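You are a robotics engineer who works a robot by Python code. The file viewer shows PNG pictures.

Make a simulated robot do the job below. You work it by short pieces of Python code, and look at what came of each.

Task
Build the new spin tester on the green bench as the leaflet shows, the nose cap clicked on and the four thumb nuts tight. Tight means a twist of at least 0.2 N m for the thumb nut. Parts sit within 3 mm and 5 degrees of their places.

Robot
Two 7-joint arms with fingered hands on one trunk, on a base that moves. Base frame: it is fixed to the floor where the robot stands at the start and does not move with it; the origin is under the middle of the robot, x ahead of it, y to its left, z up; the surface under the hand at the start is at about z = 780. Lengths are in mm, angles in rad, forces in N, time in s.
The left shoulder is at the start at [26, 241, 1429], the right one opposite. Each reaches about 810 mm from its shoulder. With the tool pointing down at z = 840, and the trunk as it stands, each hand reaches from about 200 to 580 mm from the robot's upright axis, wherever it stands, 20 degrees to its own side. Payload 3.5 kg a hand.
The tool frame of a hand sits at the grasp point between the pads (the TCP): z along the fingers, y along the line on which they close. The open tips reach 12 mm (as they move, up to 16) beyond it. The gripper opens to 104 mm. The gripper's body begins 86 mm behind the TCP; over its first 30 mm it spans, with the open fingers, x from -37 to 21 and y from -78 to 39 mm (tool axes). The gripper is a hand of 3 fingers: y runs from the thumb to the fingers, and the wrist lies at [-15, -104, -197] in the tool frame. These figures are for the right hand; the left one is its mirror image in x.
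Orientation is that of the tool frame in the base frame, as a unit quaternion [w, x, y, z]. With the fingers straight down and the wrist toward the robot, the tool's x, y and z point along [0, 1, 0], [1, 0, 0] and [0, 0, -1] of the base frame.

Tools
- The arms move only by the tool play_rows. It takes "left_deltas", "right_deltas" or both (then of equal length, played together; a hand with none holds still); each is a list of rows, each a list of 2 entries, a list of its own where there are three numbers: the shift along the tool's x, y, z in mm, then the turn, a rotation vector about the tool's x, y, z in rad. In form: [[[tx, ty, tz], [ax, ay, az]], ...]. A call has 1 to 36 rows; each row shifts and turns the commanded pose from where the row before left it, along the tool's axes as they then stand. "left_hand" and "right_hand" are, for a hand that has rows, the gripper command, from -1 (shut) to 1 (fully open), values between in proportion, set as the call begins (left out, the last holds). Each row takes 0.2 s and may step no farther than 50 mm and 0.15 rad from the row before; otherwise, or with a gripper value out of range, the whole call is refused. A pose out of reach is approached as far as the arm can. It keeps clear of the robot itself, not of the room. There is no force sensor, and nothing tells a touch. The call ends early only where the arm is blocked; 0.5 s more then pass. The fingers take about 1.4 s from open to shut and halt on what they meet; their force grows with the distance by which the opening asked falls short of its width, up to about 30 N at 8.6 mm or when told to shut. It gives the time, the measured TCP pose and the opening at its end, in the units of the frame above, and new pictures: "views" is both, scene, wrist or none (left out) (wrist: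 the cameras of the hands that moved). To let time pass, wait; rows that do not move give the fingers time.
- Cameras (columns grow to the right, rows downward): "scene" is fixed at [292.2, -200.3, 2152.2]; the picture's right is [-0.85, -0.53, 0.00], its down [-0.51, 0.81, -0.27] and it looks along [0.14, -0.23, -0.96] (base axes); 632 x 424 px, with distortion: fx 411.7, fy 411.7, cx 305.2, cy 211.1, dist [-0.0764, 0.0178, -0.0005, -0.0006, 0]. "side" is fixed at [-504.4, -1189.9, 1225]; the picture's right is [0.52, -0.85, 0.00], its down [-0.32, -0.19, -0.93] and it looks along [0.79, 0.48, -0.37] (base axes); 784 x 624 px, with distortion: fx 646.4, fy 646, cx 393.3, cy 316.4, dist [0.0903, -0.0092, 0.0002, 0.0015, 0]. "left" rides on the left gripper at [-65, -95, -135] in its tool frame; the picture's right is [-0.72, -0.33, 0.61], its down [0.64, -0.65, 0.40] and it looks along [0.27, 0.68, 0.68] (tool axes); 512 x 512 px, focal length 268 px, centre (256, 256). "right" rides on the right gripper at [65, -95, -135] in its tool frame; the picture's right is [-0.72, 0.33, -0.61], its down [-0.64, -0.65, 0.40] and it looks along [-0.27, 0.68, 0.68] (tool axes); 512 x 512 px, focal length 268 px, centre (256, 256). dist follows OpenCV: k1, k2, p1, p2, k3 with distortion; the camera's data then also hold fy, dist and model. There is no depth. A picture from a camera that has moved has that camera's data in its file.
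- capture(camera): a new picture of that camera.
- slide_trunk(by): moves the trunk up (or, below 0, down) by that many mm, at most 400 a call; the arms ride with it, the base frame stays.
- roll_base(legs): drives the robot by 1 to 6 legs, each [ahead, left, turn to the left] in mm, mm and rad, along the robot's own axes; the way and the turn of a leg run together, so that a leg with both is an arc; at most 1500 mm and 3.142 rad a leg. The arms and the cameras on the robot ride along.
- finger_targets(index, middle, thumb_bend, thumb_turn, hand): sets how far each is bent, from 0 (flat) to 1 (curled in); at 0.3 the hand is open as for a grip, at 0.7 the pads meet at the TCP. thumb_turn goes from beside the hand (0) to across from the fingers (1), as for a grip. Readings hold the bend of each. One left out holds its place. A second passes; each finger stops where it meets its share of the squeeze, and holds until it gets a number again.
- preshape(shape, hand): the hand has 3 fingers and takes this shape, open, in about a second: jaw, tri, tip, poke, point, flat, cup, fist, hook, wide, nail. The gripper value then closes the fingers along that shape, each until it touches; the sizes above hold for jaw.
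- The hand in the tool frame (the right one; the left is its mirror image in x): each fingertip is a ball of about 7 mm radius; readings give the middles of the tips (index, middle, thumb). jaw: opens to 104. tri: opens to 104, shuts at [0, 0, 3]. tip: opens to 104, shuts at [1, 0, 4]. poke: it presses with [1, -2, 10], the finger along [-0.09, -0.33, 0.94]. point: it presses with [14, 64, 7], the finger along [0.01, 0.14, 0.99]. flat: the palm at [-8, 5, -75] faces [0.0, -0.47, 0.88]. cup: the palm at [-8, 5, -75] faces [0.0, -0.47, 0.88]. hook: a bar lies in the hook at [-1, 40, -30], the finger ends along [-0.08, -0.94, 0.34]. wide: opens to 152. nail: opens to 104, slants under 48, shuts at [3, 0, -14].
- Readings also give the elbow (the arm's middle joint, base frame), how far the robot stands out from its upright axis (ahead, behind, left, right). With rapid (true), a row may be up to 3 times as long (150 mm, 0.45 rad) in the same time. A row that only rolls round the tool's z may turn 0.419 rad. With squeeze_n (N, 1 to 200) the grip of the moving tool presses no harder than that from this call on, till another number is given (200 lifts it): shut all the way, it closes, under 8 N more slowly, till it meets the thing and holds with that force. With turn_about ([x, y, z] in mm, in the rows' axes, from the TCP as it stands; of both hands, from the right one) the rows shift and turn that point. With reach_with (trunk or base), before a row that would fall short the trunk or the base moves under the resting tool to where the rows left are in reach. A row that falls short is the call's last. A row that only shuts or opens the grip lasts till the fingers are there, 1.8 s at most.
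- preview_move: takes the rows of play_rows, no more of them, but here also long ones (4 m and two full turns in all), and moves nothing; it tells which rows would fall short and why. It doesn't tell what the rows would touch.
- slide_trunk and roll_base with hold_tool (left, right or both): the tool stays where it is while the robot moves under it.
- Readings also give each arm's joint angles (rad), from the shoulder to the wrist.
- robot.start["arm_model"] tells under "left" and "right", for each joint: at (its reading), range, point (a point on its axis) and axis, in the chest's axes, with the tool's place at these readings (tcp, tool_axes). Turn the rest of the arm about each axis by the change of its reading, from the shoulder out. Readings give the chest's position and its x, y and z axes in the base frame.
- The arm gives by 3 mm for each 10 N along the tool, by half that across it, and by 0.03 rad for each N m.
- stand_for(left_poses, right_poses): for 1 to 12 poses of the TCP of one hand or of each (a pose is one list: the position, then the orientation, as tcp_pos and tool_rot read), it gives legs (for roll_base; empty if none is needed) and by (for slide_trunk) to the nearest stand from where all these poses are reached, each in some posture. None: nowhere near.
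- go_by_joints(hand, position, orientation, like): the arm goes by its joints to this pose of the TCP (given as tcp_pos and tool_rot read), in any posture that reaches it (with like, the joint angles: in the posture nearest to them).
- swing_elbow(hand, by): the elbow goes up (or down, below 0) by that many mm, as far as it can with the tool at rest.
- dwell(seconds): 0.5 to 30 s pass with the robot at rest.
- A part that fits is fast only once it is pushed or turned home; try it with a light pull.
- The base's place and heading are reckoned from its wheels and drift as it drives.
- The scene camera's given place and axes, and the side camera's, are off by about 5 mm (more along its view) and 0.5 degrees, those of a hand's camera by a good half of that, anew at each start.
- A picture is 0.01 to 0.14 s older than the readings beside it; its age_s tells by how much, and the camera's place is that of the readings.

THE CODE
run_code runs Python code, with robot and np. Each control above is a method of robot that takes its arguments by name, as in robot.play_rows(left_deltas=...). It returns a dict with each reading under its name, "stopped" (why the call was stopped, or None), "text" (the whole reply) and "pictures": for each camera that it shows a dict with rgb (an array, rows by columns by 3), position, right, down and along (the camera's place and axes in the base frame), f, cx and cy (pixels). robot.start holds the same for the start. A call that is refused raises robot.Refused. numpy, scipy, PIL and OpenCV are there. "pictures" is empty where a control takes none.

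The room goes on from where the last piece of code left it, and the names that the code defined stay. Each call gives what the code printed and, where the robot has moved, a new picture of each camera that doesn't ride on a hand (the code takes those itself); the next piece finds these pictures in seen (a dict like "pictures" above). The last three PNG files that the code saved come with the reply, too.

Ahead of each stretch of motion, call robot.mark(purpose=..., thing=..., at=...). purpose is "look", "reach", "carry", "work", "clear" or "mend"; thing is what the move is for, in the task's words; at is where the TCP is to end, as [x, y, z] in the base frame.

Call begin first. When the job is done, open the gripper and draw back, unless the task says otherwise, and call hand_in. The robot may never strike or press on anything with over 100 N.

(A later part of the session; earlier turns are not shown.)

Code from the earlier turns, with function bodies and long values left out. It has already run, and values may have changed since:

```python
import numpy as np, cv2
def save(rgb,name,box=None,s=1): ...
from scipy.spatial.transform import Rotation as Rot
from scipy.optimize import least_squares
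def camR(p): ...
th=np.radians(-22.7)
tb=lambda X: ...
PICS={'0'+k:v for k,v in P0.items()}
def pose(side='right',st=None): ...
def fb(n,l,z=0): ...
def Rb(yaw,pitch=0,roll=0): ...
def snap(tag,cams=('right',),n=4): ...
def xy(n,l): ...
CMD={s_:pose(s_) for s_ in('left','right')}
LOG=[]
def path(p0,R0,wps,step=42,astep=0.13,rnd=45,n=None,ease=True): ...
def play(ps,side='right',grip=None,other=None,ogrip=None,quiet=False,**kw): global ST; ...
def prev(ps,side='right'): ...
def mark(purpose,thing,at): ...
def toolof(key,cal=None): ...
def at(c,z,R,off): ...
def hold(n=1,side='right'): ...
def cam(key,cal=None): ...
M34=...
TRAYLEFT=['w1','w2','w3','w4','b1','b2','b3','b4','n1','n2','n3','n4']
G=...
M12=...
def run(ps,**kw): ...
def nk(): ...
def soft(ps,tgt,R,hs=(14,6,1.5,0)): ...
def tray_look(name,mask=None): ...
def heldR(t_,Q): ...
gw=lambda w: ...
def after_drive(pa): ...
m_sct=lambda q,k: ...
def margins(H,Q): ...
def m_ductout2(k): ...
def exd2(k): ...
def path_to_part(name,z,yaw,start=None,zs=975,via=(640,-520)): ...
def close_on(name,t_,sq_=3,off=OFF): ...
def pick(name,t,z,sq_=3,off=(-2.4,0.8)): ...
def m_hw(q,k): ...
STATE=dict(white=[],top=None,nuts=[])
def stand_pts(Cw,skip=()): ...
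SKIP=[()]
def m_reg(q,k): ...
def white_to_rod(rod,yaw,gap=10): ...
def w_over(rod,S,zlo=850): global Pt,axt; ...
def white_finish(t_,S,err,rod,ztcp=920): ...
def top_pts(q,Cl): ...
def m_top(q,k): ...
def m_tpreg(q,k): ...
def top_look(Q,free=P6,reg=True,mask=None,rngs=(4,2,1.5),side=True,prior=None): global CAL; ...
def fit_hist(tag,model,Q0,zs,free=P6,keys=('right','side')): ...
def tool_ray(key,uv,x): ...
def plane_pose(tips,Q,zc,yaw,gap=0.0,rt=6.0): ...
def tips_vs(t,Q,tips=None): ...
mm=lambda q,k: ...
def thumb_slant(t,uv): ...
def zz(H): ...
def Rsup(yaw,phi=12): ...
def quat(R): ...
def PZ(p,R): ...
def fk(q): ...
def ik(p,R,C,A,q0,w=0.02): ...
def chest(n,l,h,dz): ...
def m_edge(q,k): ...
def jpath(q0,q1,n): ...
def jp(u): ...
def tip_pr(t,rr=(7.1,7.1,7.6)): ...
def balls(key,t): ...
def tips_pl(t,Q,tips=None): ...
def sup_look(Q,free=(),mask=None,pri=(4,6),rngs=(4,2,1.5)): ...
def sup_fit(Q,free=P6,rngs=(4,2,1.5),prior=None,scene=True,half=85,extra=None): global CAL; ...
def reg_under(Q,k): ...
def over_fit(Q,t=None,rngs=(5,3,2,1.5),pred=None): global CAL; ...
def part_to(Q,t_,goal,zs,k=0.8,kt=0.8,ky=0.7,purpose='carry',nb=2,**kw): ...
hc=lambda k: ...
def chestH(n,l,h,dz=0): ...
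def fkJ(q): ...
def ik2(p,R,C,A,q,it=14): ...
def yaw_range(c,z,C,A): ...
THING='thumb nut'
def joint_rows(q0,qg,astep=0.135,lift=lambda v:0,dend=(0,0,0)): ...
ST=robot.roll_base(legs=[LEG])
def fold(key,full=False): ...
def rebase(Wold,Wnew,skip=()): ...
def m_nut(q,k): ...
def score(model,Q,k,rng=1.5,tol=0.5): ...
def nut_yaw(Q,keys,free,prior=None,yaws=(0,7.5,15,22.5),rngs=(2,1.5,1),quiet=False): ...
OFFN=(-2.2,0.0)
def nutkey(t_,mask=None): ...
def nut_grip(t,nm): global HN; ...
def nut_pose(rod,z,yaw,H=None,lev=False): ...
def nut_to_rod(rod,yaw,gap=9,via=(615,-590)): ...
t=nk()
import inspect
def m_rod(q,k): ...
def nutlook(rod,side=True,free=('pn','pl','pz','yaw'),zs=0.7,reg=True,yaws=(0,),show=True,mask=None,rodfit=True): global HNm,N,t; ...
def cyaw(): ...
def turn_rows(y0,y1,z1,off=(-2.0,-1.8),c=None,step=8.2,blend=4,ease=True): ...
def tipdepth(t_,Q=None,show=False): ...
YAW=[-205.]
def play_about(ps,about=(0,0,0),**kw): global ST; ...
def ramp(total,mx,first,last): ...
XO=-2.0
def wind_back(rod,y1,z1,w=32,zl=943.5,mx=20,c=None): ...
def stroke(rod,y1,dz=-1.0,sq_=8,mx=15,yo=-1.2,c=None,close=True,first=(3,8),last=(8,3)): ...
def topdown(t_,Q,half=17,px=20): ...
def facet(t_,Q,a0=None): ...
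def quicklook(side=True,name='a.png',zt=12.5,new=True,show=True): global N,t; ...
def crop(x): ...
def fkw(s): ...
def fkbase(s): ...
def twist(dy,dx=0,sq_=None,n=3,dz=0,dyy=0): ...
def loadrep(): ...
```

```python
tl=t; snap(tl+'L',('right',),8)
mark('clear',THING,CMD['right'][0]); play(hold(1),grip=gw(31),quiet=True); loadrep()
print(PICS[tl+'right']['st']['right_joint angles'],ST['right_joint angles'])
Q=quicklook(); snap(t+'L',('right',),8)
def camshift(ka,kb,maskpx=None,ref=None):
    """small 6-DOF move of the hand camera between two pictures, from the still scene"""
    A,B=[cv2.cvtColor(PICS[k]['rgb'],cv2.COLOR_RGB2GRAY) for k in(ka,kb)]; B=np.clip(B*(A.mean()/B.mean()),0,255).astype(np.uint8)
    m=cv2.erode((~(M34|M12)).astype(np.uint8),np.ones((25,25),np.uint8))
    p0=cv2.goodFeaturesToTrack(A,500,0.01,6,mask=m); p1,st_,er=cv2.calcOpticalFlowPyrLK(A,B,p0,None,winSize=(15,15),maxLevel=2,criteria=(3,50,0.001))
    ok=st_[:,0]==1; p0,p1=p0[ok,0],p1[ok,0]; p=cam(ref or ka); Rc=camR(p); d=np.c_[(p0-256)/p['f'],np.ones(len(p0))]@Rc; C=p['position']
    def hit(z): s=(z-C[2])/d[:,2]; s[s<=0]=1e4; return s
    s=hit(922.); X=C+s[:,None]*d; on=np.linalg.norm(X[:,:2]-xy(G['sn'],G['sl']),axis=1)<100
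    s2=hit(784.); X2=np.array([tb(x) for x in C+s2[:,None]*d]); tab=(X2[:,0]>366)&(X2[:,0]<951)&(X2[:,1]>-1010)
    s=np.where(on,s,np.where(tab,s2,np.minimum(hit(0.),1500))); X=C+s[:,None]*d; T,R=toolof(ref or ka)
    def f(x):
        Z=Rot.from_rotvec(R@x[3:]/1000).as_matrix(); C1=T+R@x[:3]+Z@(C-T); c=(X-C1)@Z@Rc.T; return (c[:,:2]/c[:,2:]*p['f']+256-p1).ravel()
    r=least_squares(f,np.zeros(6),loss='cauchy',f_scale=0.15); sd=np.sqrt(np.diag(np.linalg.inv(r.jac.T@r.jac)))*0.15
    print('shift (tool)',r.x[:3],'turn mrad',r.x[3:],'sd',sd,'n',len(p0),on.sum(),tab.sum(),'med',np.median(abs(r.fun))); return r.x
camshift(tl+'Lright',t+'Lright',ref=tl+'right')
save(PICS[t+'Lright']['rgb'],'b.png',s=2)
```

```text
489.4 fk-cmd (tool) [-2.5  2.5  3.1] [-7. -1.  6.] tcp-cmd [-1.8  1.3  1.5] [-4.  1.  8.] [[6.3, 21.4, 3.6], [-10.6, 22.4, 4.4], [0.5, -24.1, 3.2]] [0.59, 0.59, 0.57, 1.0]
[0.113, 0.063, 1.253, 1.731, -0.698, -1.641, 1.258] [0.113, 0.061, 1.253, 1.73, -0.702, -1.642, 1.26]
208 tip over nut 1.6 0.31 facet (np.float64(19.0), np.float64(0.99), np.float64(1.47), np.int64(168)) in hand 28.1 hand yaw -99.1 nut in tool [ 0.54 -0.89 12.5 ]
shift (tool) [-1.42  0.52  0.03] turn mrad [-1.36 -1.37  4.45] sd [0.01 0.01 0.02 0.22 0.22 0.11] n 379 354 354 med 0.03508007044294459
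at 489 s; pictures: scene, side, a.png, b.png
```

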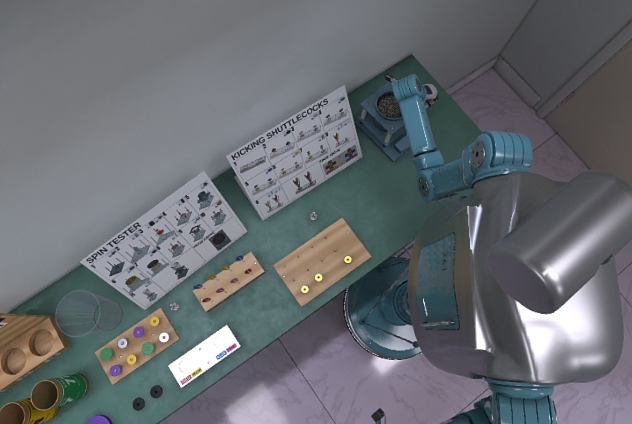

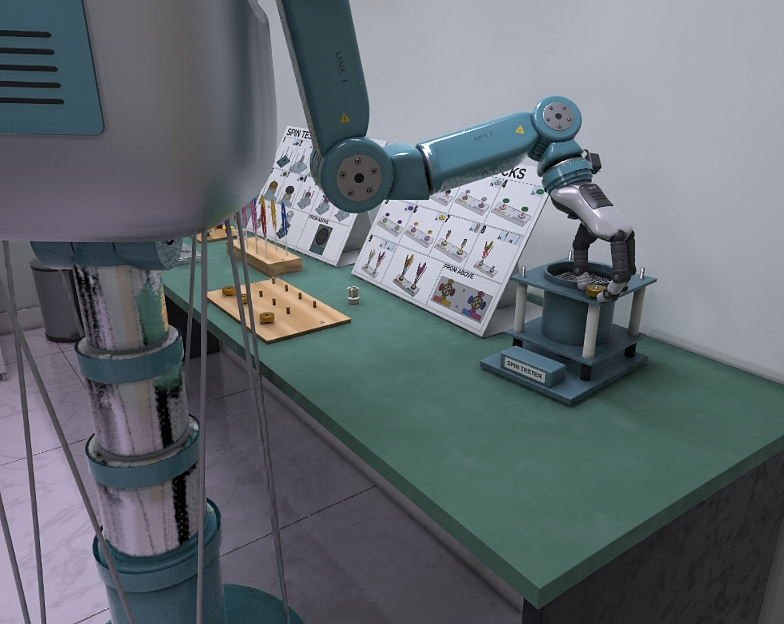

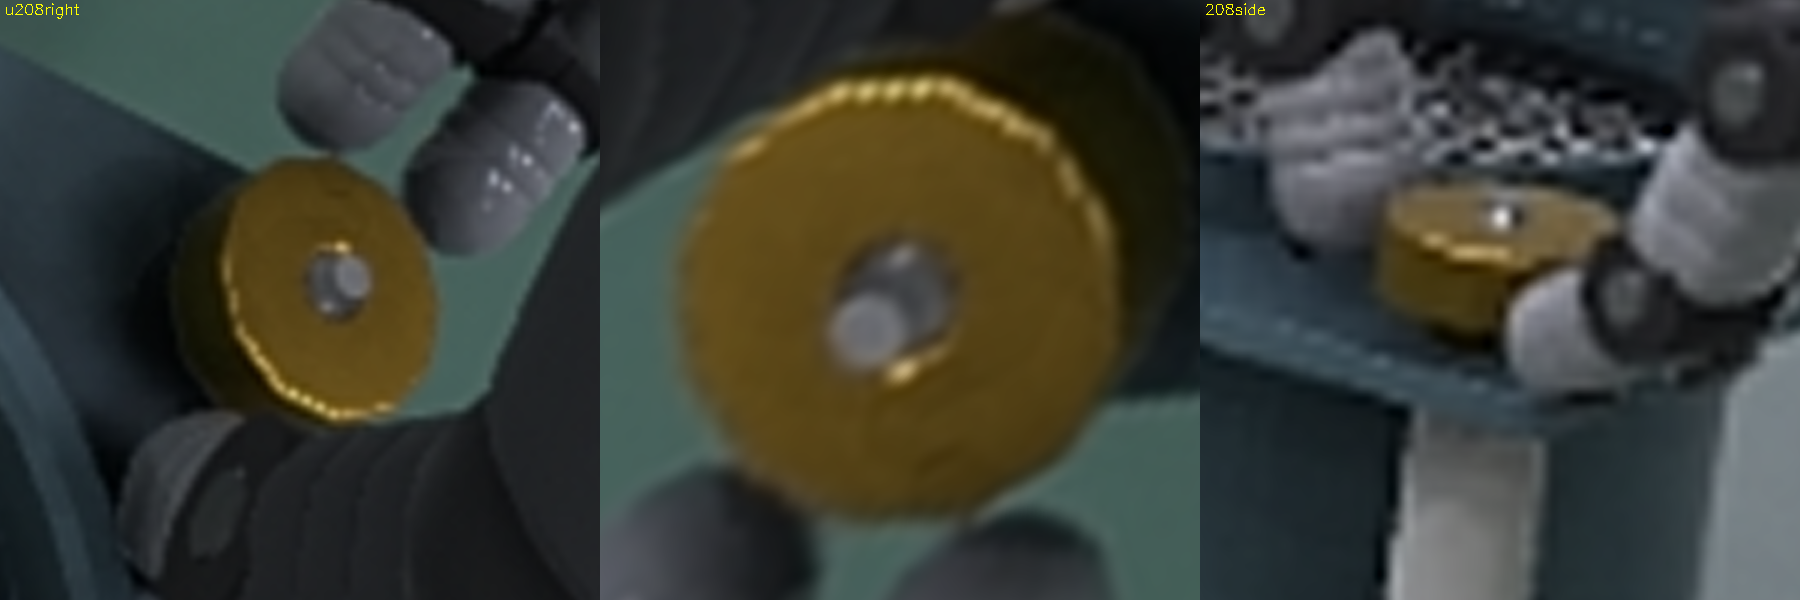

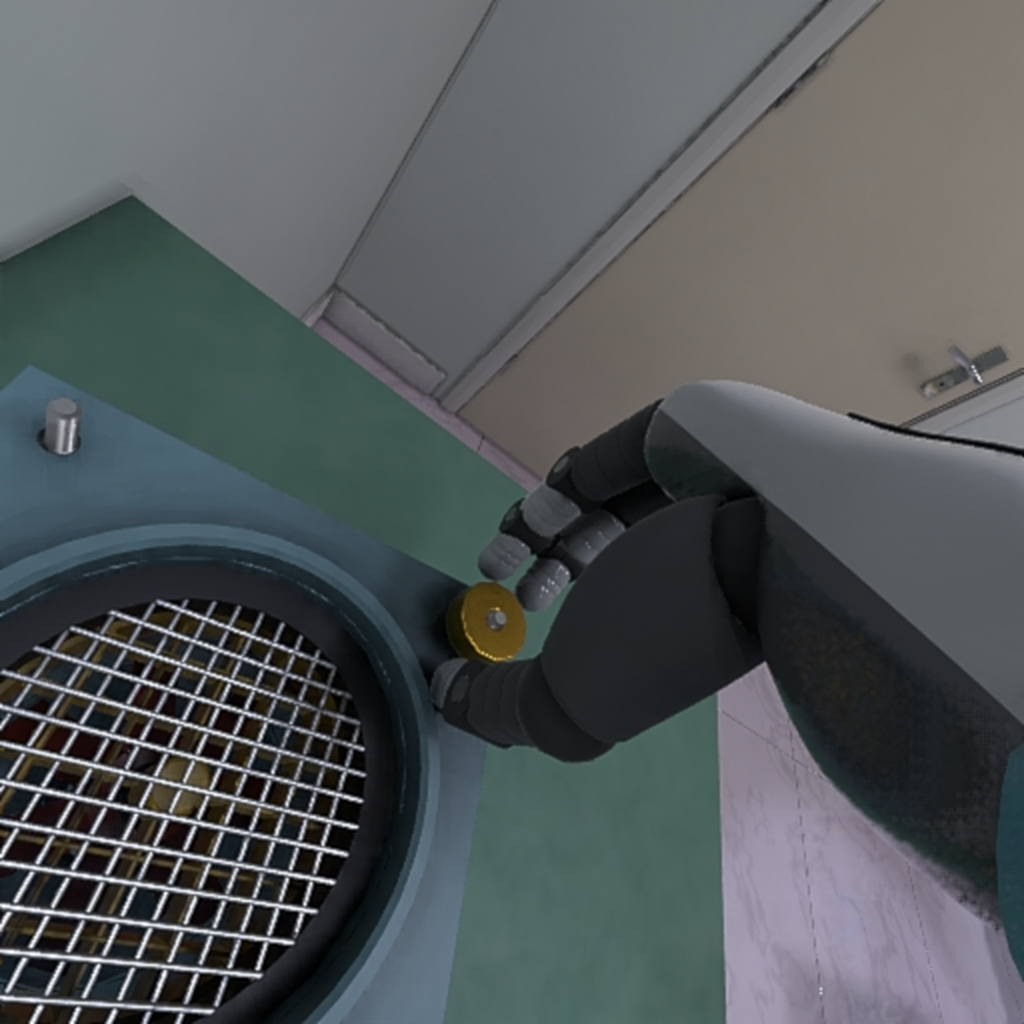

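```python
mark('work',THING,CMD['right'][0]); play(hold(1),grip=-1,squeeze_n=20,quiet=True); loadrep()
twist(-36,dx=0.3,n=6)
Q=quicklook()
```

```text
490.6 fk-cmd (tool) [-1.5  2.9  2.3] [-6.  2.  6.] tcp-cmd [-1.9  1.8  1.3] [-4.  1.  8.] [[5.5, 15.7, 3.9], [-11.1, 12.2, 3.9], [0.2, -20.1, 3.3]] [0.64, 0.65, 0.61, 1.0]
492.3 fk-cmd (tool) [0.  2.3 3.2] [-5.  4.  3.] tcp-cmd [1.3 2.3 3.5] [-4.  5.  2.] [[5.4, 13.3, 4.2], [-9.4, 13.0, 3.1], [-5.5, -17.8, 2.0]] [0.66, 0.66, 0.62, 1.0]
209 tip over nut 2.65 0.95 facet (np.float64(17.5), np.float64(0.78), np.float64(1.32), np.int64(156)) in hand 2.2 hand yaw -134.7 nut in tool [-1.13 -2.04 12.5 ]
at 492 s; pictures: scene, side, a.png
```

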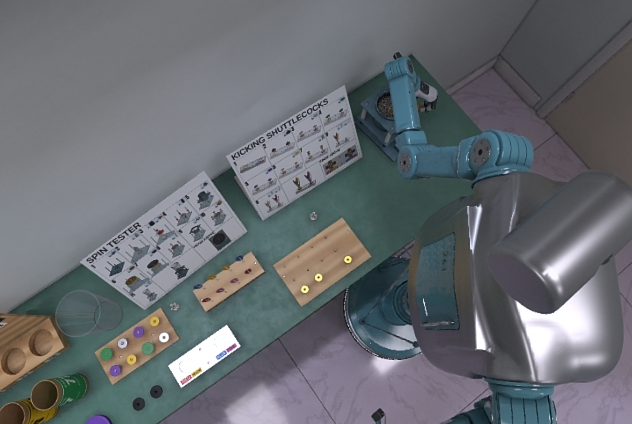

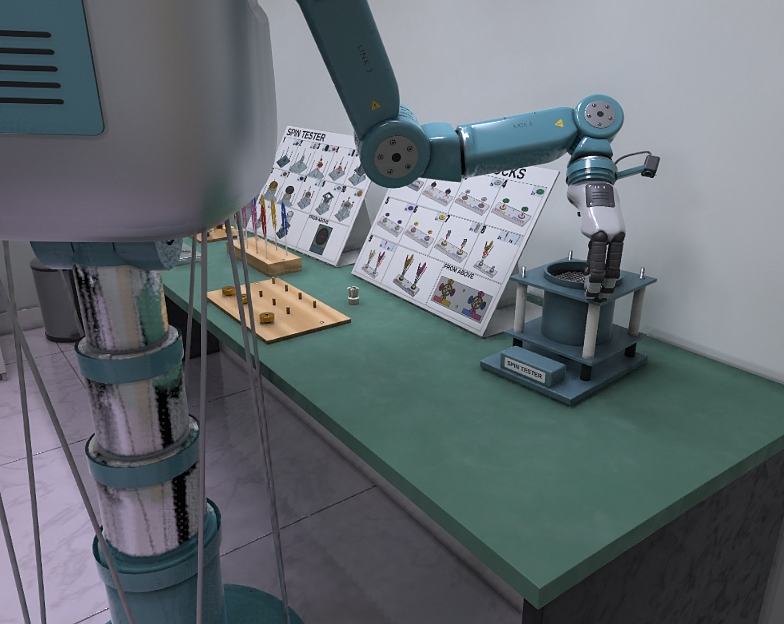

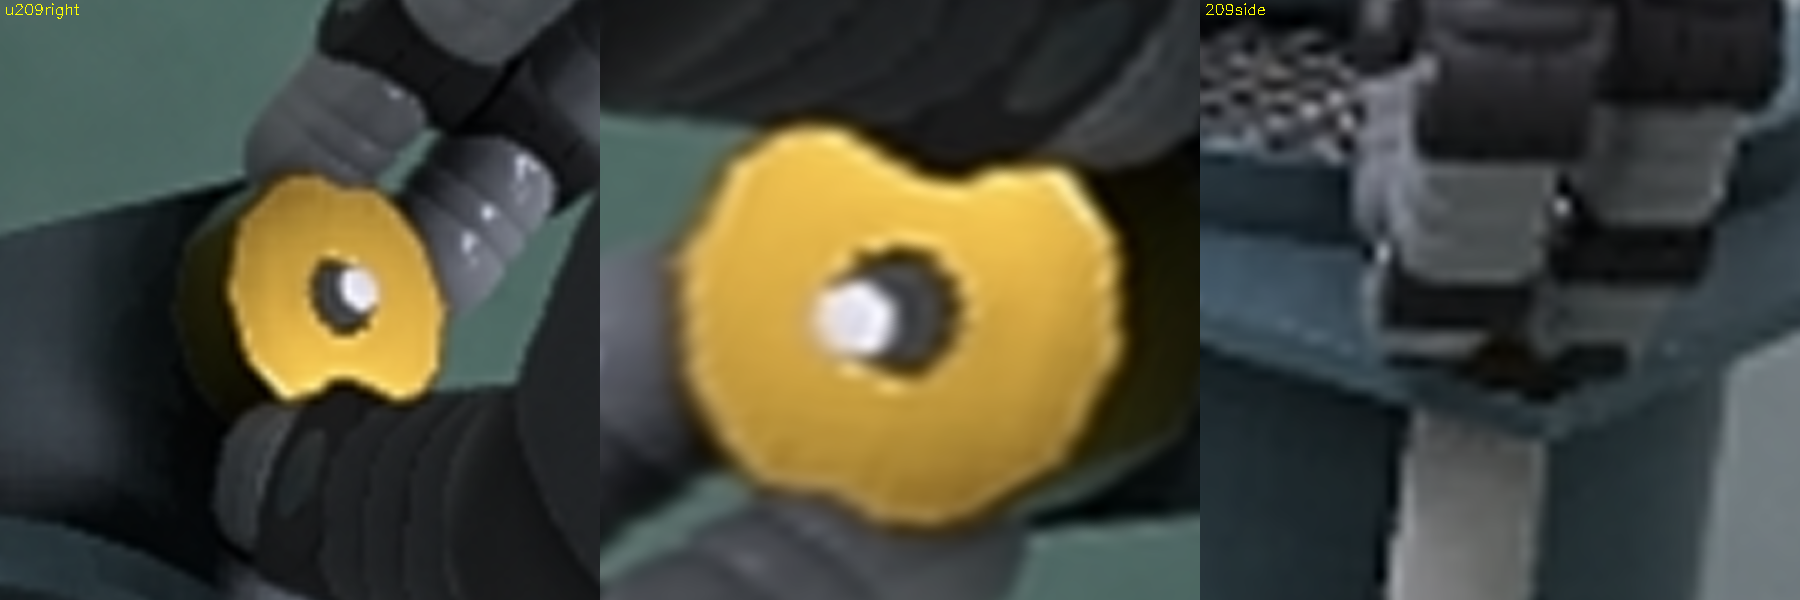

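```python
twist(-30,dx=0,n=6,sq_=30)
Q=quicklook()
```

```text
494.1 fk-cmd (tool) [0.5 2.5 2.8] [-3.  5. -2.] tcp-cmd [-0.9  1.6  3.3] [-1.  2. -3.] [[1.1, 14.0, 4.5], [-12.3, 11.4, 3.3], [-4.2, -18.7, 1.9]] [0.65, 0.68, 0.62, 1.0]
210 tip over nut 3.0 0.13 facet (np.float64(16.0), np.float64(0.68), np.float64(1.52), np.int64(145)) in hand 0.5 hand yaw 195.5 nut in tool [ 0.78 -2.56 12.5 ]
at 494 s; pictures: scene, side, a.png
```

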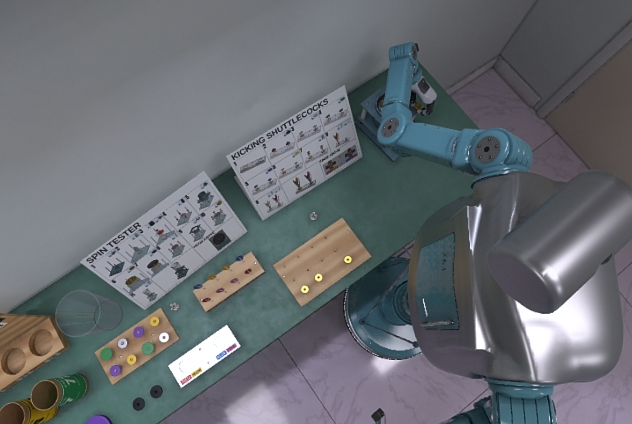

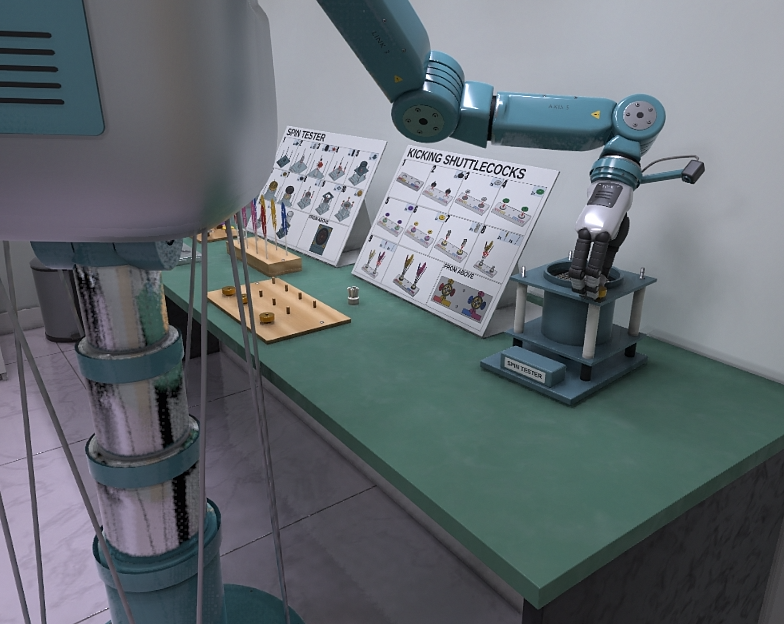

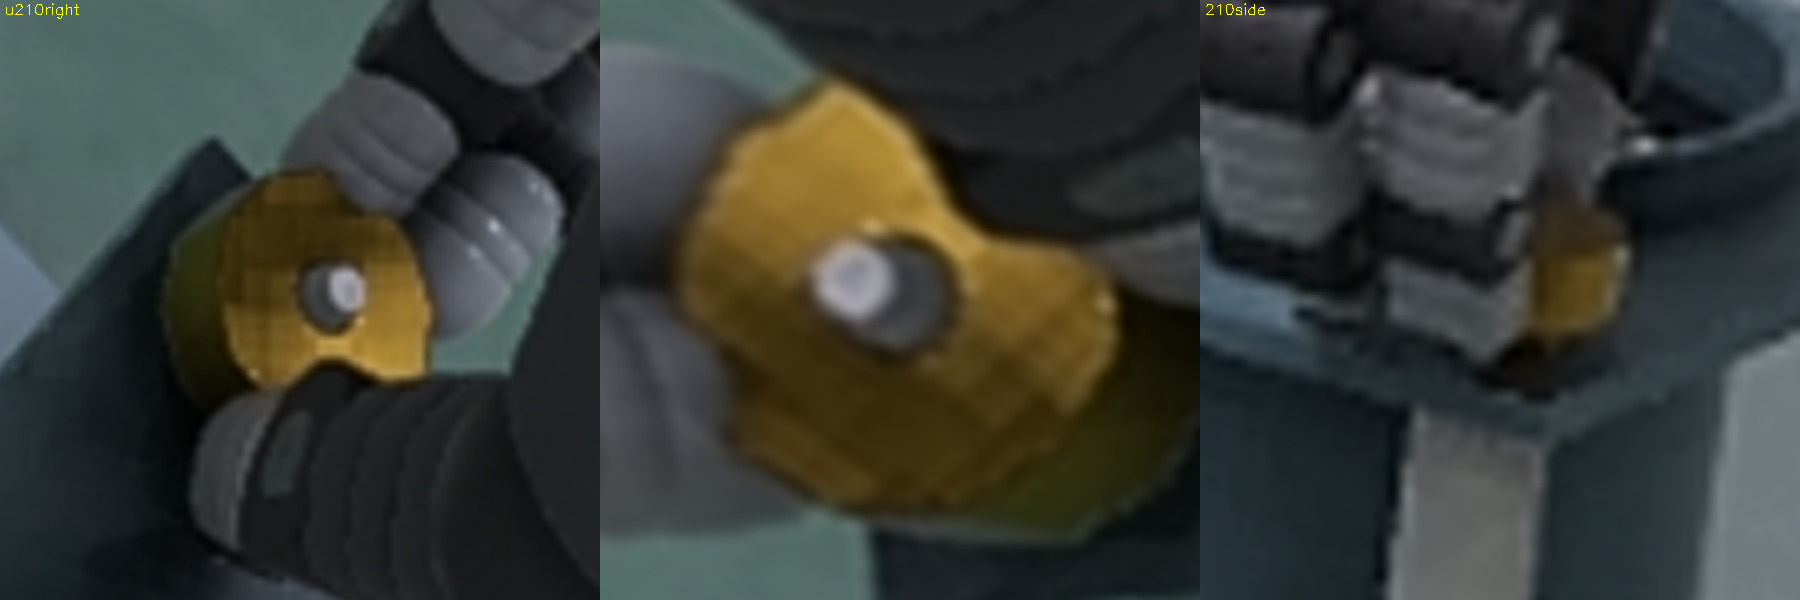

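```python
def release_measure(w=31):
    tl=t; snap(tl+'L',('right',),8); q0=np.array(ST['right_joint angles'])
    mark('clear',THING,CMD['right'][0]); play(hold(1),grip=gw(w),quiet=True); loadrep(); print('dq',(np.array(ST['right_joint angles'])-q0)*1000)
    Q=quicklook(); snap(t+'L',('right',),8); x=camshift(tl+'Lright',t+'Lright',ref=tl+'right')
    c=heldR(t,Q)[0][:2]-0; F=-x[:2]/0.15; c=c+x[:2]
    print('twist held about',round(x[5]/30+(c[0]*F[1]-c[1]*F[0])/1000,3),'N m; side force',F); return x
x=release_measure()
```

```text
495.5 fk-cmd (tool) [0.9 3.2 2.1] [-3.  4.  7.] tcp-cmd [-0.   3.9  2.5] [-2.  6.  9.] [[4.7, 22.2, 3.7], [-11.1, 24.1, 4.1], [0.4, -24.2, 2.6]] [0.59, 0.58, 0.57, 1.0]
dq [ 0.  4.  2. -2.  0. -5.  5.]
211 tip over nut 2.65 0.05 facet (np.float64(15.5), np.float64(0.36), np.float64(1.16), np.int64(147)) in hand 0.6 hand yaw 194.9 nut in tool [-0.07 -4.11 12.5 ]
shift (tool) [ 0.93  0.88 -0.94] turn mrad [-0.37  1.23 11.66] sd [0.03 0.01 0.05 0.05 0.12 0.05] n 325 176 190 med 0.056130396500066126
twist held about 0.364 N m; side force [-6.2  -5.86]
at 496 s; pictures: scene, side, a.png
```

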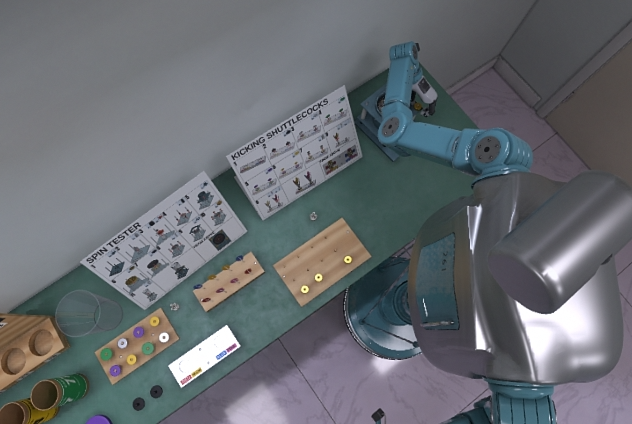

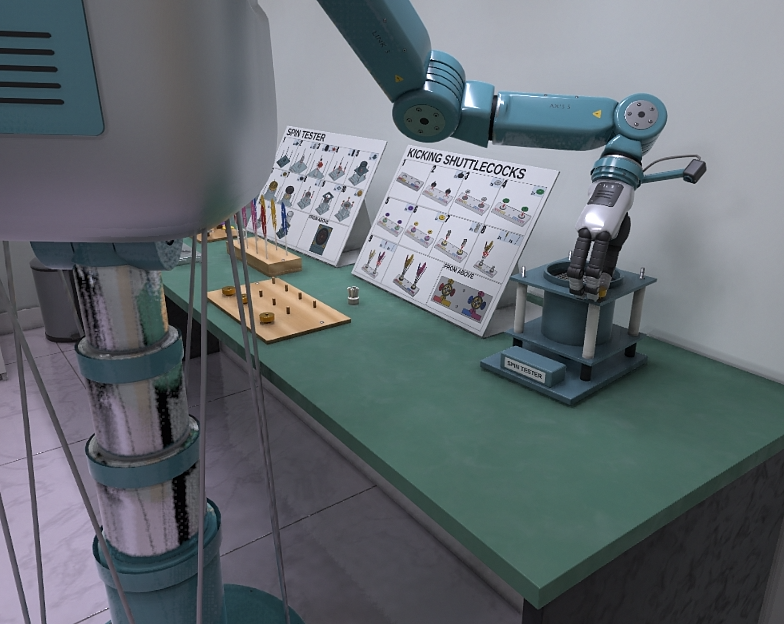

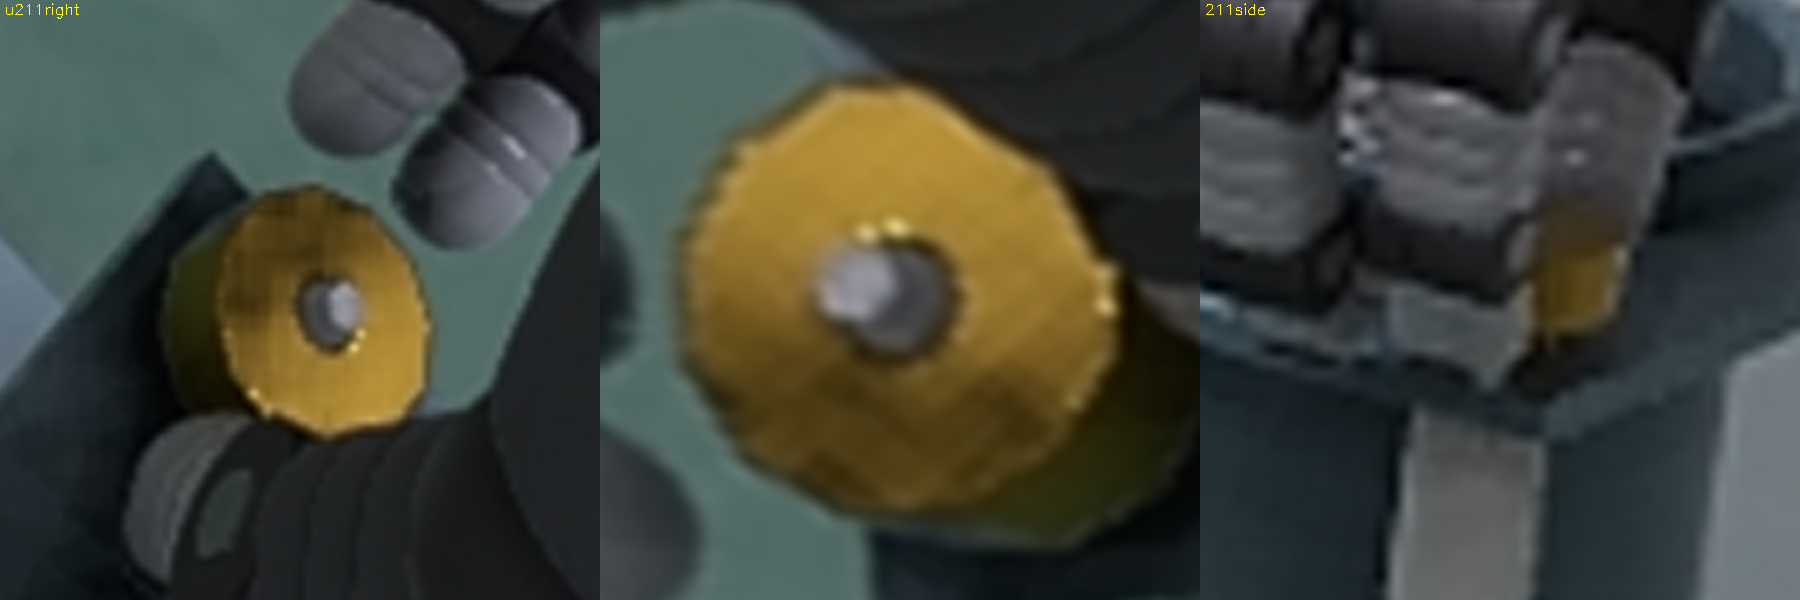

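```python
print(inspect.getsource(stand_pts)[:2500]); print(STATE.keys(),STATE.get('nuts'),TRAYLEFT)
def to_tray(name,yaw=70,z=822,via=(600,-610),fy=0.55):
    p0,R0=CMD['right']; y0=YAW[0]; R=Rb(yaw); tgt=at(xy(G[name+'n'],G[name+'l']),z,R,OFFN)
    ya=y0+(yaw-y0)*0.12; yb=y0+(yaw-y0)*fy; yc=y0+(yaw-y0)*0.92
    w=[(np.r_[p0[:2],972],Rb(ya)),(fb(*via,985),Rb(yb)),(np.r_[(tgt+fb(15,-40))[:2],890],Rb(yc)),(tgt+[0,0,14],R)]
    ps=[(p0+[0,0,4],R0)]+soft(path(p0+[0,0,4],R0,w,step=46,astep=0.143,rnd=22),tgt,R,(6,1.5,0)); return ps,tgt,yaw
ps,tgt,yw=to_tray('n3',62,fy=0.62); print(len(ps)); print(prev(ps[:36]))
for p,R in ps[::3]: print(tb(p),round(np.degrees(np.arctan2(R[1,1],R[0,1])-th)))
```

```text
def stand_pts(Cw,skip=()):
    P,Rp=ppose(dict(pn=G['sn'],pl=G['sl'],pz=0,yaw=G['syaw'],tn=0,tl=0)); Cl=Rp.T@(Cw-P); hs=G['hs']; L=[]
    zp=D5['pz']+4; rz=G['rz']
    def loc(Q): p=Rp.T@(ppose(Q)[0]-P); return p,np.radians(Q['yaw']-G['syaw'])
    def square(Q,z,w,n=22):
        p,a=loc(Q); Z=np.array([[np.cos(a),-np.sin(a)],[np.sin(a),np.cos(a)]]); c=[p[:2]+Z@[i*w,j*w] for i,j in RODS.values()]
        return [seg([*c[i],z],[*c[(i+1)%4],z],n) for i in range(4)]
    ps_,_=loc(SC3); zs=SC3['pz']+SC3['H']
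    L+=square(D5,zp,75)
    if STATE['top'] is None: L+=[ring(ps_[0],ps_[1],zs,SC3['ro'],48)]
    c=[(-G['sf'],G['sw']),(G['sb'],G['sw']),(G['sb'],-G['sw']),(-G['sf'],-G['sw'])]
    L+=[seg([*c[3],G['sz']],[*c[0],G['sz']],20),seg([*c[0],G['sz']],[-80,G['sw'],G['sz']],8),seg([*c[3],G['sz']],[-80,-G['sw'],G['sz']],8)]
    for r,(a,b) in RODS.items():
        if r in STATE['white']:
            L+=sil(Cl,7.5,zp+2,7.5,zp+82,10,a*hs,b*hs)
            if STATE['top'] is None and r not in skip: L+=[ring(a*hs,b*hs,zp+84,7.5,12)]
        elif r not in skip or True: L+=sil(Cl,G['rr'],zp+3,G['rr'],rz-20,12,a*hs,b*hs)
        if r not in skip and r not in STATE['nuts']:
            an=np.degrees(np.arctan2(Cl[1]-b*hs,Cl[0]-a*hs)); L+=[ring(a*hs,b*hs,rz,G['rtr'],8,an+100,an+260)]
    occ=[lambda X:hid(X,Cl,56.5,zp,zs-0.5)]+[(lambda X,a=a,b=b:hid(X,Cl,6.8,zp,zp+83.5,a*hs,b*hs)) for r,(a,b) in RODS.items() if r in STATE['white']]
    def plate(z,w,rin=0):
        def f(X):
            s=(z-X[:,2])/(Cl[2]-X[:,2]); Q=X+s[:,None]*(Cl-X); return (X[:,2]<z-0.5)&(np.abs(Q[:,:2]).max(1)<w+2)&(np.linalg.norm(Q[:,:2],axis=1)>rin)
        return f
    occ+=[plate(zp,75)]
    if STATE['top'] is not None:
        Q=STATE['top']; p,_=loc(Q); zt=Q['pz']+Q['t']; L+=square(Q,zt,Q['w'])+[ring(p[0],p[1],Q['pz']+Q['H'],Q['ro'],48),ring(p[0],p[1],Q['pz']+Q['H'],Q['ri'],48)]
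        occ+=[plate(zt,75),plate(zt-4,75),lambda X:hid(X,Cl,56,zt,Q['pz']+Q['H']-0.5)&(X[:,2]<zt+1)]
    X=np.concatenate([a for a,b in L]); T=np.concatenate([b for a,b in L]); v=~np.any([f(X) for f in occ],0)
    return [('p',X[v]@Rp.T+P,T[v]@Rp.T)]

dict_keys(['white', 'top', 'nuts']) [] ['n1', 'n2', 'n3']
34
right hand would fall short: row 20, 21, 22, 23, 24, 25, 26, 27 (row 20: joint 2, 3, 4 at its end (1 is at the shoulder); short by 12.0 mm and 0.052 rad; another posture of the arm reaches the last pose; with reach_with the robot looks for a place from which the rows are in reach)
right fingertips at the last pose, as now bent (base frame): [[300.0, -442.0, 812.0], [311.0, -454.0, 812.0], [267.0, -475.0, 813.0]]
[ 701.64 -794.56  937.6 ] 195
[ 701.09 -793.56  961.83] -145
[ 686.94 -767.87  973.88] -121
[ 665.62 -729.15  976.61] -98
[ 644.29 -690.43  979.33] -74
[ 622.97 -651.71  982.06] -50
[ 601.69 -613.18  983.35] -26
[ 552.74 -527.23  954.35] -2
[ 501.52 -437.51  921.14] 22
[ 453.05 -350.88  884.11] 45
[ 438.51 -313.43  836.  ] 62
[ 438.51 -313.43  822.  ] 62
at 496 s; pictures: scene, side
```

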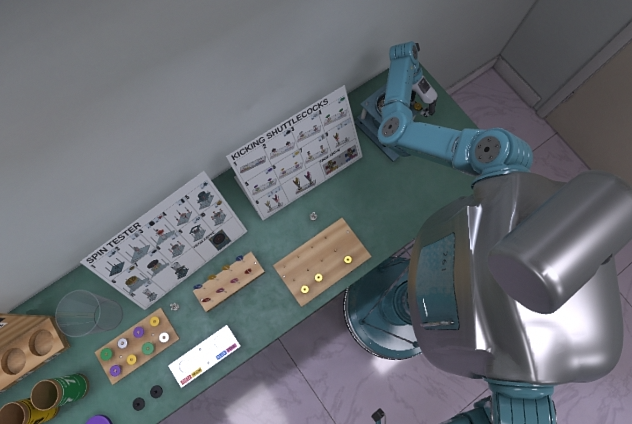

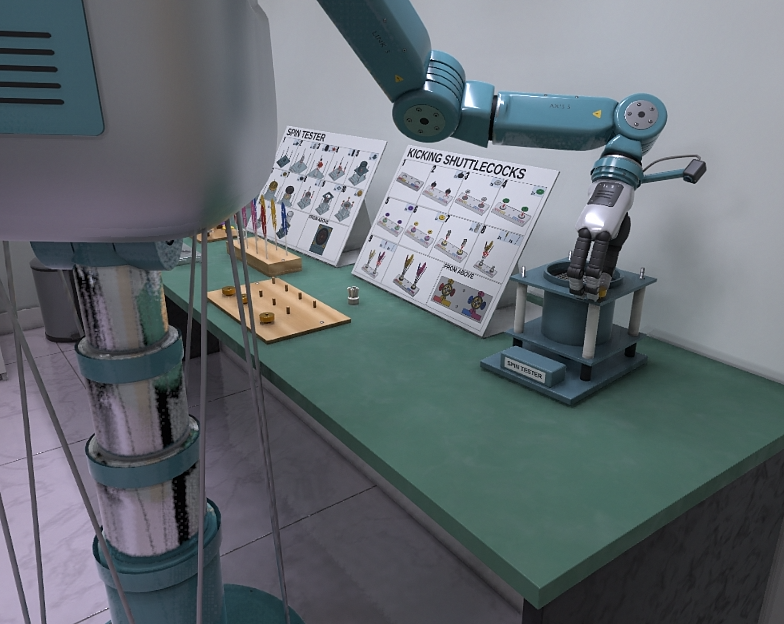

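```python
def to_tray(name,yaw=70,z=822,via=(640,-520),yv=26,zv=965):
    p0,R0=CMD['right']; y0=YAW[0]; R=Rb(yaw); tgt=at(xy(G[name+'n'],G[name+'l']),z,R,OFFN)
    ya=y0+np.clip((yv-y0)*0.2,-20,22); v=fb(*via,zv); u=np.r_[p0[:2],972]; m=(u+v)/2; m[2]=982
    w=[(u,Rb(ya)),(m,Rb((ya+yv)/2)),(v,Rb(yv)),(np.r_[(tgt+fb(15,-40))[:2],895],R),(tgt+[0,0,14],R)]
    ps=[(p0+[0,0,4],R0)]+soft(path(p0+[0,0,4],R0,w,step=46,astep=0.143,rnd=22),tgt,R,(6,1.5,0)); return ps,tgt,yaw
ps,tgt,yw=to_tray('n3',70); print(len(ps)); tx=prev(ps[:36]); print(tx)
if 'every row' in tx:
    STATE['nuts'].append('FR'); SKIP[0]=(); THING='thumb nut'; mark('reach',THING,tgt)
    play(ps,grip=gw(35)); YAW[0]=yw
    t=tray_look('n3')
```

```text
37
right hand would fall short: row 28, 29, 30, 31, 32, 33 (row 28: joint 2, 3 at its end (1 is at the shoulder); short by 28.0 mm and 0.087 rad; another posture of the arm reaches the last pose; with reach_with the robot looks for a place from which the rows are in reach)
right fingertips at the last pose, as now bent (base frame): [[298.0, -440.0, 813.0], [310.0, -451.0, 813.0], [270.0, -477.0, 815.0]]
at 496 s; pictures: scene, side
```

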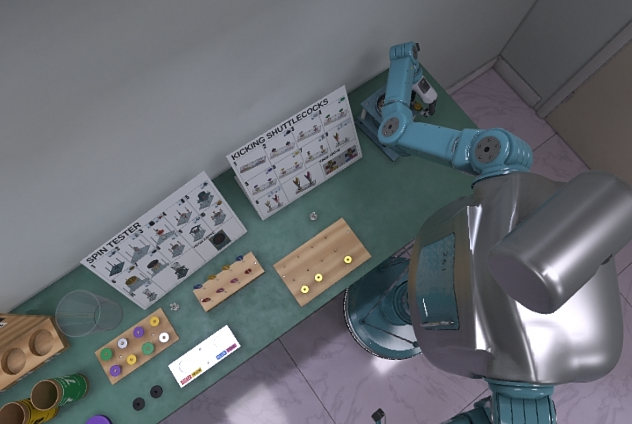

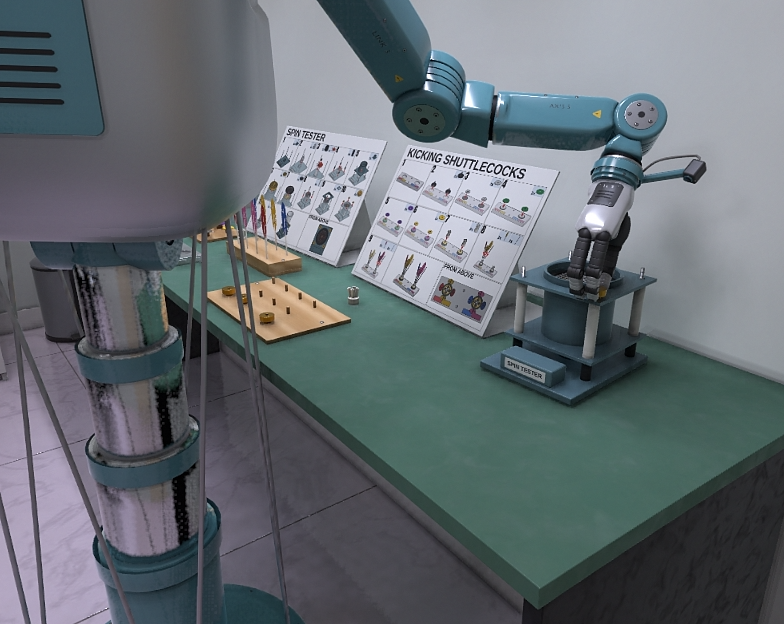

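```python
for yaw,via,yv,zv in [(70,(640,-520),50,965),(70,(640,-520),70,965),(80,(620,-560),60,960),(80,(640,-480),45,950),(90,(620,-560),70,950),(70,(600,-600),70,965),(80,(600,-600),80,965),(100,(600,-600),80,965)]:
    ps,tgt,yw=to_tray('n3',yaw,via=via,yv=yv,zv=zv); idx=np.unique(np.round(np.linspace(0,len(ps)-1,36)).astype(int))
    print(yaw,via,yv,len(ps),prev([ps[i] for i in idx]).split('\n')[0][:170])
```

```text
70 (640, -520) 50 40 right hand would fall short: row 29, 30, 31, 32, 33, 34, 35, 36 (row 29: joint 2, 3 at its end (1 is at the shoulder); short by 34.0 mm and 0.035 rad; another posture of 
70 (640, -520) 70 42 right hand would fall short: row 29, 30, 31, 32, 33, 34, 35, 36 (row 29: joint 2, 3 at its end (1 is at the shoulder); short by 10.0 mm and 0.0 rad; another posture of th
80 (620, -560) 60 41 right hand would fall short: row 29, 30, 31, 32, 33, 34, 35, 36 (row 29: joint 2, 3 at its end (1 is at the shoulder); short by 11.0 mm and 0.017 rad; another posture of 
80 (640, -480) 45 38 right hand would fall short: row 28, 29, 30, 31, 32, 33, 34, 35, 36 (row 28: joint 2, 3 at its end (1 is at the shoulder); short by 28.0 mm and 0.07 rad; another posture 
90 (620, -560) 70 42 right hand would fall short: row 30, 31, 32, 33, 34, 35, 36 (row 30: joint 2, 3 at its end (1 is at the shoulder); short by 33.0 mm and 0.035 rad; another posture of the 
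70 (600, -600) 70 43 right hand would fall short: row 29, 30, 31, 32, 33, 34, 35, 36 (row 29: joint 2, 3 at its end (1 is at the shoulder); short by 19.0 mm and 0.0 rad; another posture of th
80 (600, -600) 80 44 right hand would fall short: row 30, 31, 32, 33, 34, 35, 36 (row 30: joint 2, 3 at its end (1 is at the shoulder); short by 42.0 mm and 0.0 rad; another posture of the ar
100 (600, -600) 80 44 right hand would fall short: row 30, 31, 32, 33, 34, 35, 36 (row 30: joint 2, 3, 7 at its end (1 is at the shoulder); short by 27.0 mm and 0.035 rad; another posture of t
at 496 s; pictures: scene, side
```

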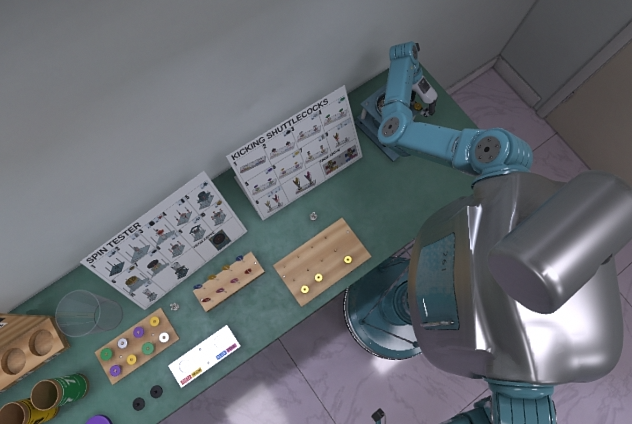

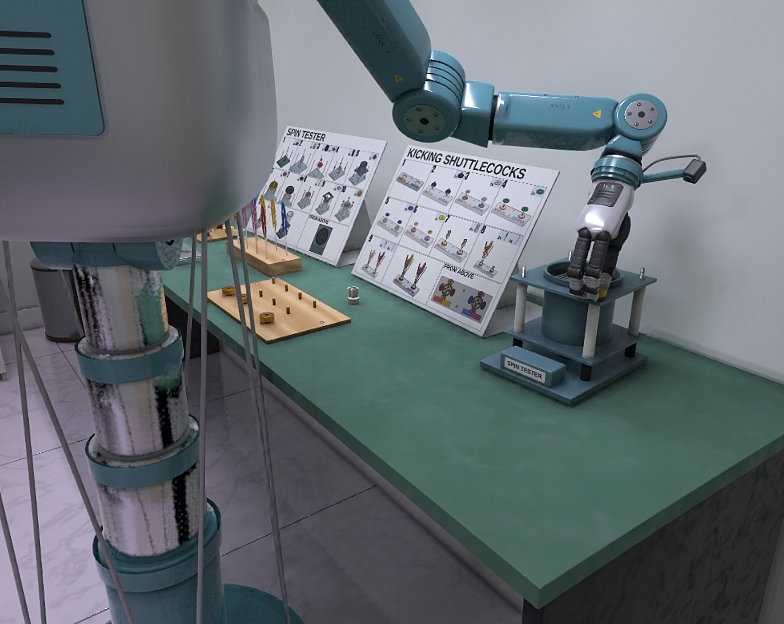

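```python
for side_,cmd_,s in LOG:
    if 395<s['clock']<411: print(s['clock'],tb(np.array(s['right_tcp_pos'])),round(np.degrees(np.arctan2(cmd_[1][1,1],cmd_[1][0,1])-th)),s['right_joint angles'])
ps,tgt,yw=to_tray('n3',70,via=(625,-580),yv=45,zv=968)
i=int(np.argmin([np.linalg.norm(p-fb(625,-580,968)) for p,_ in ps])); print(i,len(ps)); print(prev(ps[:i+1]))
STATE['nuts'].append('FR'); SKIP[0]=(); THING='thumb nut'; mark('reach',THING,tgt)
run(ps[:i+1],grip=gw(35)); rest=ps[i+1:]; print(prev(rest))
```

```text
395.2 [ 354.03 -640.06  848.9 ] 18 [-0.398, 0.213, -0.222, 2.337, -0.038, -1.203, 0.204]
402.0 [ 513.57 -345.91  819.  ] 62 [-0.37, 0.204, -0.246, 1.796, -0.017, -0.717, 0.178]
403.1 [ 514.36 -348.07  800.  ] 62 [-0.347, 0.218, -0.271, 1.717, -0.031, -0.656, 0.215]
404.7 [ 514.43 -348.47  800.  ] 62 [-0.349, 0.218, -0.271, 1.717, -0.031, -0.658, 0.215]
409.7 [ 703.89 -792.34  956.7 ] 120 [-0.759, 0.869, 0.831, 1.056, 1.712, -1.658, -2.218]
410.8 [ 698.63 -791.94  950.6 ] 120 [-0.757, 0.855, 0.822, 1.056, 1.703, -1.648, -2.227]
27 40
every row is in reach
right fingertips at the last pose, as now bent (base frame): [[369.0, -762.0, 958.0], [376.0, -777.0, 958.0], [328.0, -784.0, 960.0]]
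right t=502.4 at [ 623.37 -578.34  962.2 ] yaw 44.5 meas-cmd [ 1.06  0.19 -4.57] rot [ -6.65  -2.78 -13.55] w=35.5 q=[1.054, -0.105, 2.279, 2.293, -0.183, -1.895, -2.276] chest z 1386.4 stopped=None
right hand would fall short: row 4, 5, 6, 7, 8, 9 (row 4: joint 2, 3 at its end (1 is at the shoulder); short by 41.0 mm and 0.052 rad; another posture of the arm reaches the last pose; with reach_with the robot looks for a place from which the rows are in reach)
right fingertips at the last pose, as now bent (base frame): [[299.0, -438.0, 812.0], [312.0, -449.0, 812.0], [269.0, -478.0, 813.0]]
at 502 s; pictures: scene, side
```

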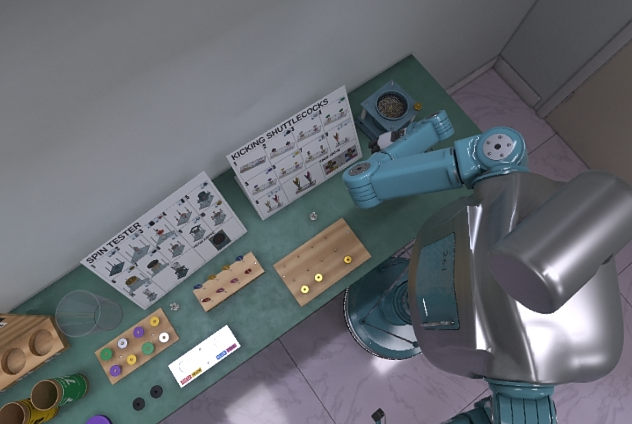

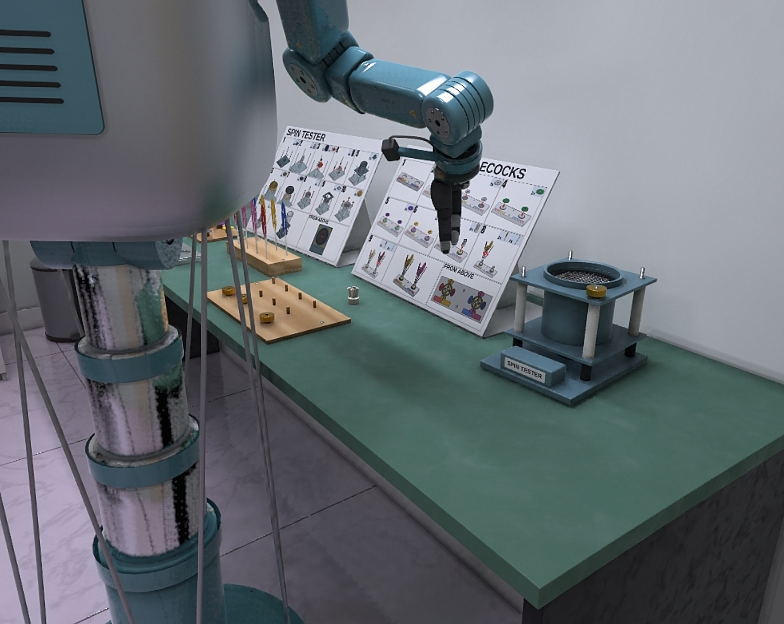

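```python
YAW[0]=45.
q0=np.array(ST['right_joint angles']); C_=np.array(ST['chest position']); A_=np.array([v for k,v in ST.items() if k.startswith('chest') and k!='chest position'][0]).T
def sweep(q0,q1,n=11):
    for u in np.linspace(0,1,n):
        p,R,pts=fk(q0+(q1-q0)*u); P=C_+A_@p; Rw=A_@R; print(round(u,1),'tcp',np.round(tb(P)),'z-axis',np.round(tb(Rw[:,2]),2),'elbow',np.round(tb(C_+A_@pts[3])),'wrist',np.round(tb(C_+A_@pts[5])),'cam',np.round(tb(P+Rw@[65,-95,-135])))
Rt=Rb(70); pt=at(xy(G['n3n'],G['n3l']),880,Rt,OFFN)
r=ik2(pt,Rt,C_,A_,np.array([-0.37,0.2,-0.25,1.9,-0.02,-0.8,0.2])); print(r)
```

```text
(array([-0.36,  0.23, -0.47,  2.03, -0.13, -0.96,  0.24]), np.float64(5.302703038800796e-13), array([[  97.68, -633.93, 1385.83],
       [ 129.94, -692.65, 1385.83],
       [ 110.32, -726.5 , 1304.25],
       [  78.17, -783.44, 1101.48],
       [ 125.09, -707.21, 1074.18],
       [ 223.7 , -545.55, 1077.2 ],
       [ 246.13, -521.26, 1033.34]]))
at 502 s; pictures: none, as the robot has not moved
```

```python
qg=r[0]; sweep(q0,qg)
print(robot.go_by_joints.__doc__)
```

```text
0.0 tcp [ 622. -579.  963.] z-axis [ 0.   -0.01 -1.  ] elbow [ 534. -388. 1213.] wrist [ 558. -662. 1161.] cam [ 509. -599. 1098.]
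0.1 tcp [ 679. -649.  993.] z-axis [ 0.04 -0.19 -0.98] elbow [ 532. -414. 1185.] wrist [ 598. -686. 1199.] cam [ 559. -631. 1123.]
0.2 tcp [ 737. -687. 1039.] z-axis [ 0.11 -0.35 -0.93] elbow [ 525. -442. 1160.] wrist [ 636. -687. 1239.] cam [ 608. -641. 1152.]
0.3 tcp [ 790. -689. 1088.] z-axis [ 0.2  -0.45 -0.87] elbow [ 516. -470. 1139.] wrist [ 667. -664. 1273.] cam [ 651. -628. 1179.]
0.4 tcp [ 834. -654. 1124.] z-axis [ 0.32 -0.5  -0.81] elbow [ 504. -498. 1121.] wrist [ 689. -621. 1292.] cam [ 683. -592. 1194.]
0.5 tcp [ 858. -588. 1138.] z-axis [ 0.43 -0.48 -0.76] elbow [ 488. -528. 1107.] wrist [ 696. -565. 1291.] cam [ 696. -537. 1192.]
0.6 tcp [ 853. -504. 1121.] z-axis [ 0.51 -0.4  -0.76] elbow [ 469. -558. 1096.] wrist [ 684. -505. 1268.] cam [ 685. -475. 1170.]
0.7 tcp [ 810. -417. 1074.] z-axis [ 0.54 -0.28 -0.8 ] elbow [ 448. -589. 1089.] wrist [ 649. -452. 1226.] cam [ 642. -417. 1131.]
0.8 tcp [ 725. -348. 1007.] z-axis [ 0.46 -0.15 -0.87] elbow [ 424. -622. 1087.] wrist [ 592. -415. 1173.] cam [ 567. -376. 1082.]
0.9 tcp [ 598. -310.  935.] z-axis [ 0.28 -0.04 -0.96] elbow [ 400. -657. 1091.] wrist [ 512. -402. 1119.] cam [ 464. -363. 1039.]
1.0 tcp [ 438. -314.  880.] z-axis [-0.  0. -1.] elbow [ 374. -693. 1101.] wrist [ 417. -417. 1077.] cam [ 345. -381. 1015.]
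None
at 502 s; pictures: none, as the robot has not moved
```

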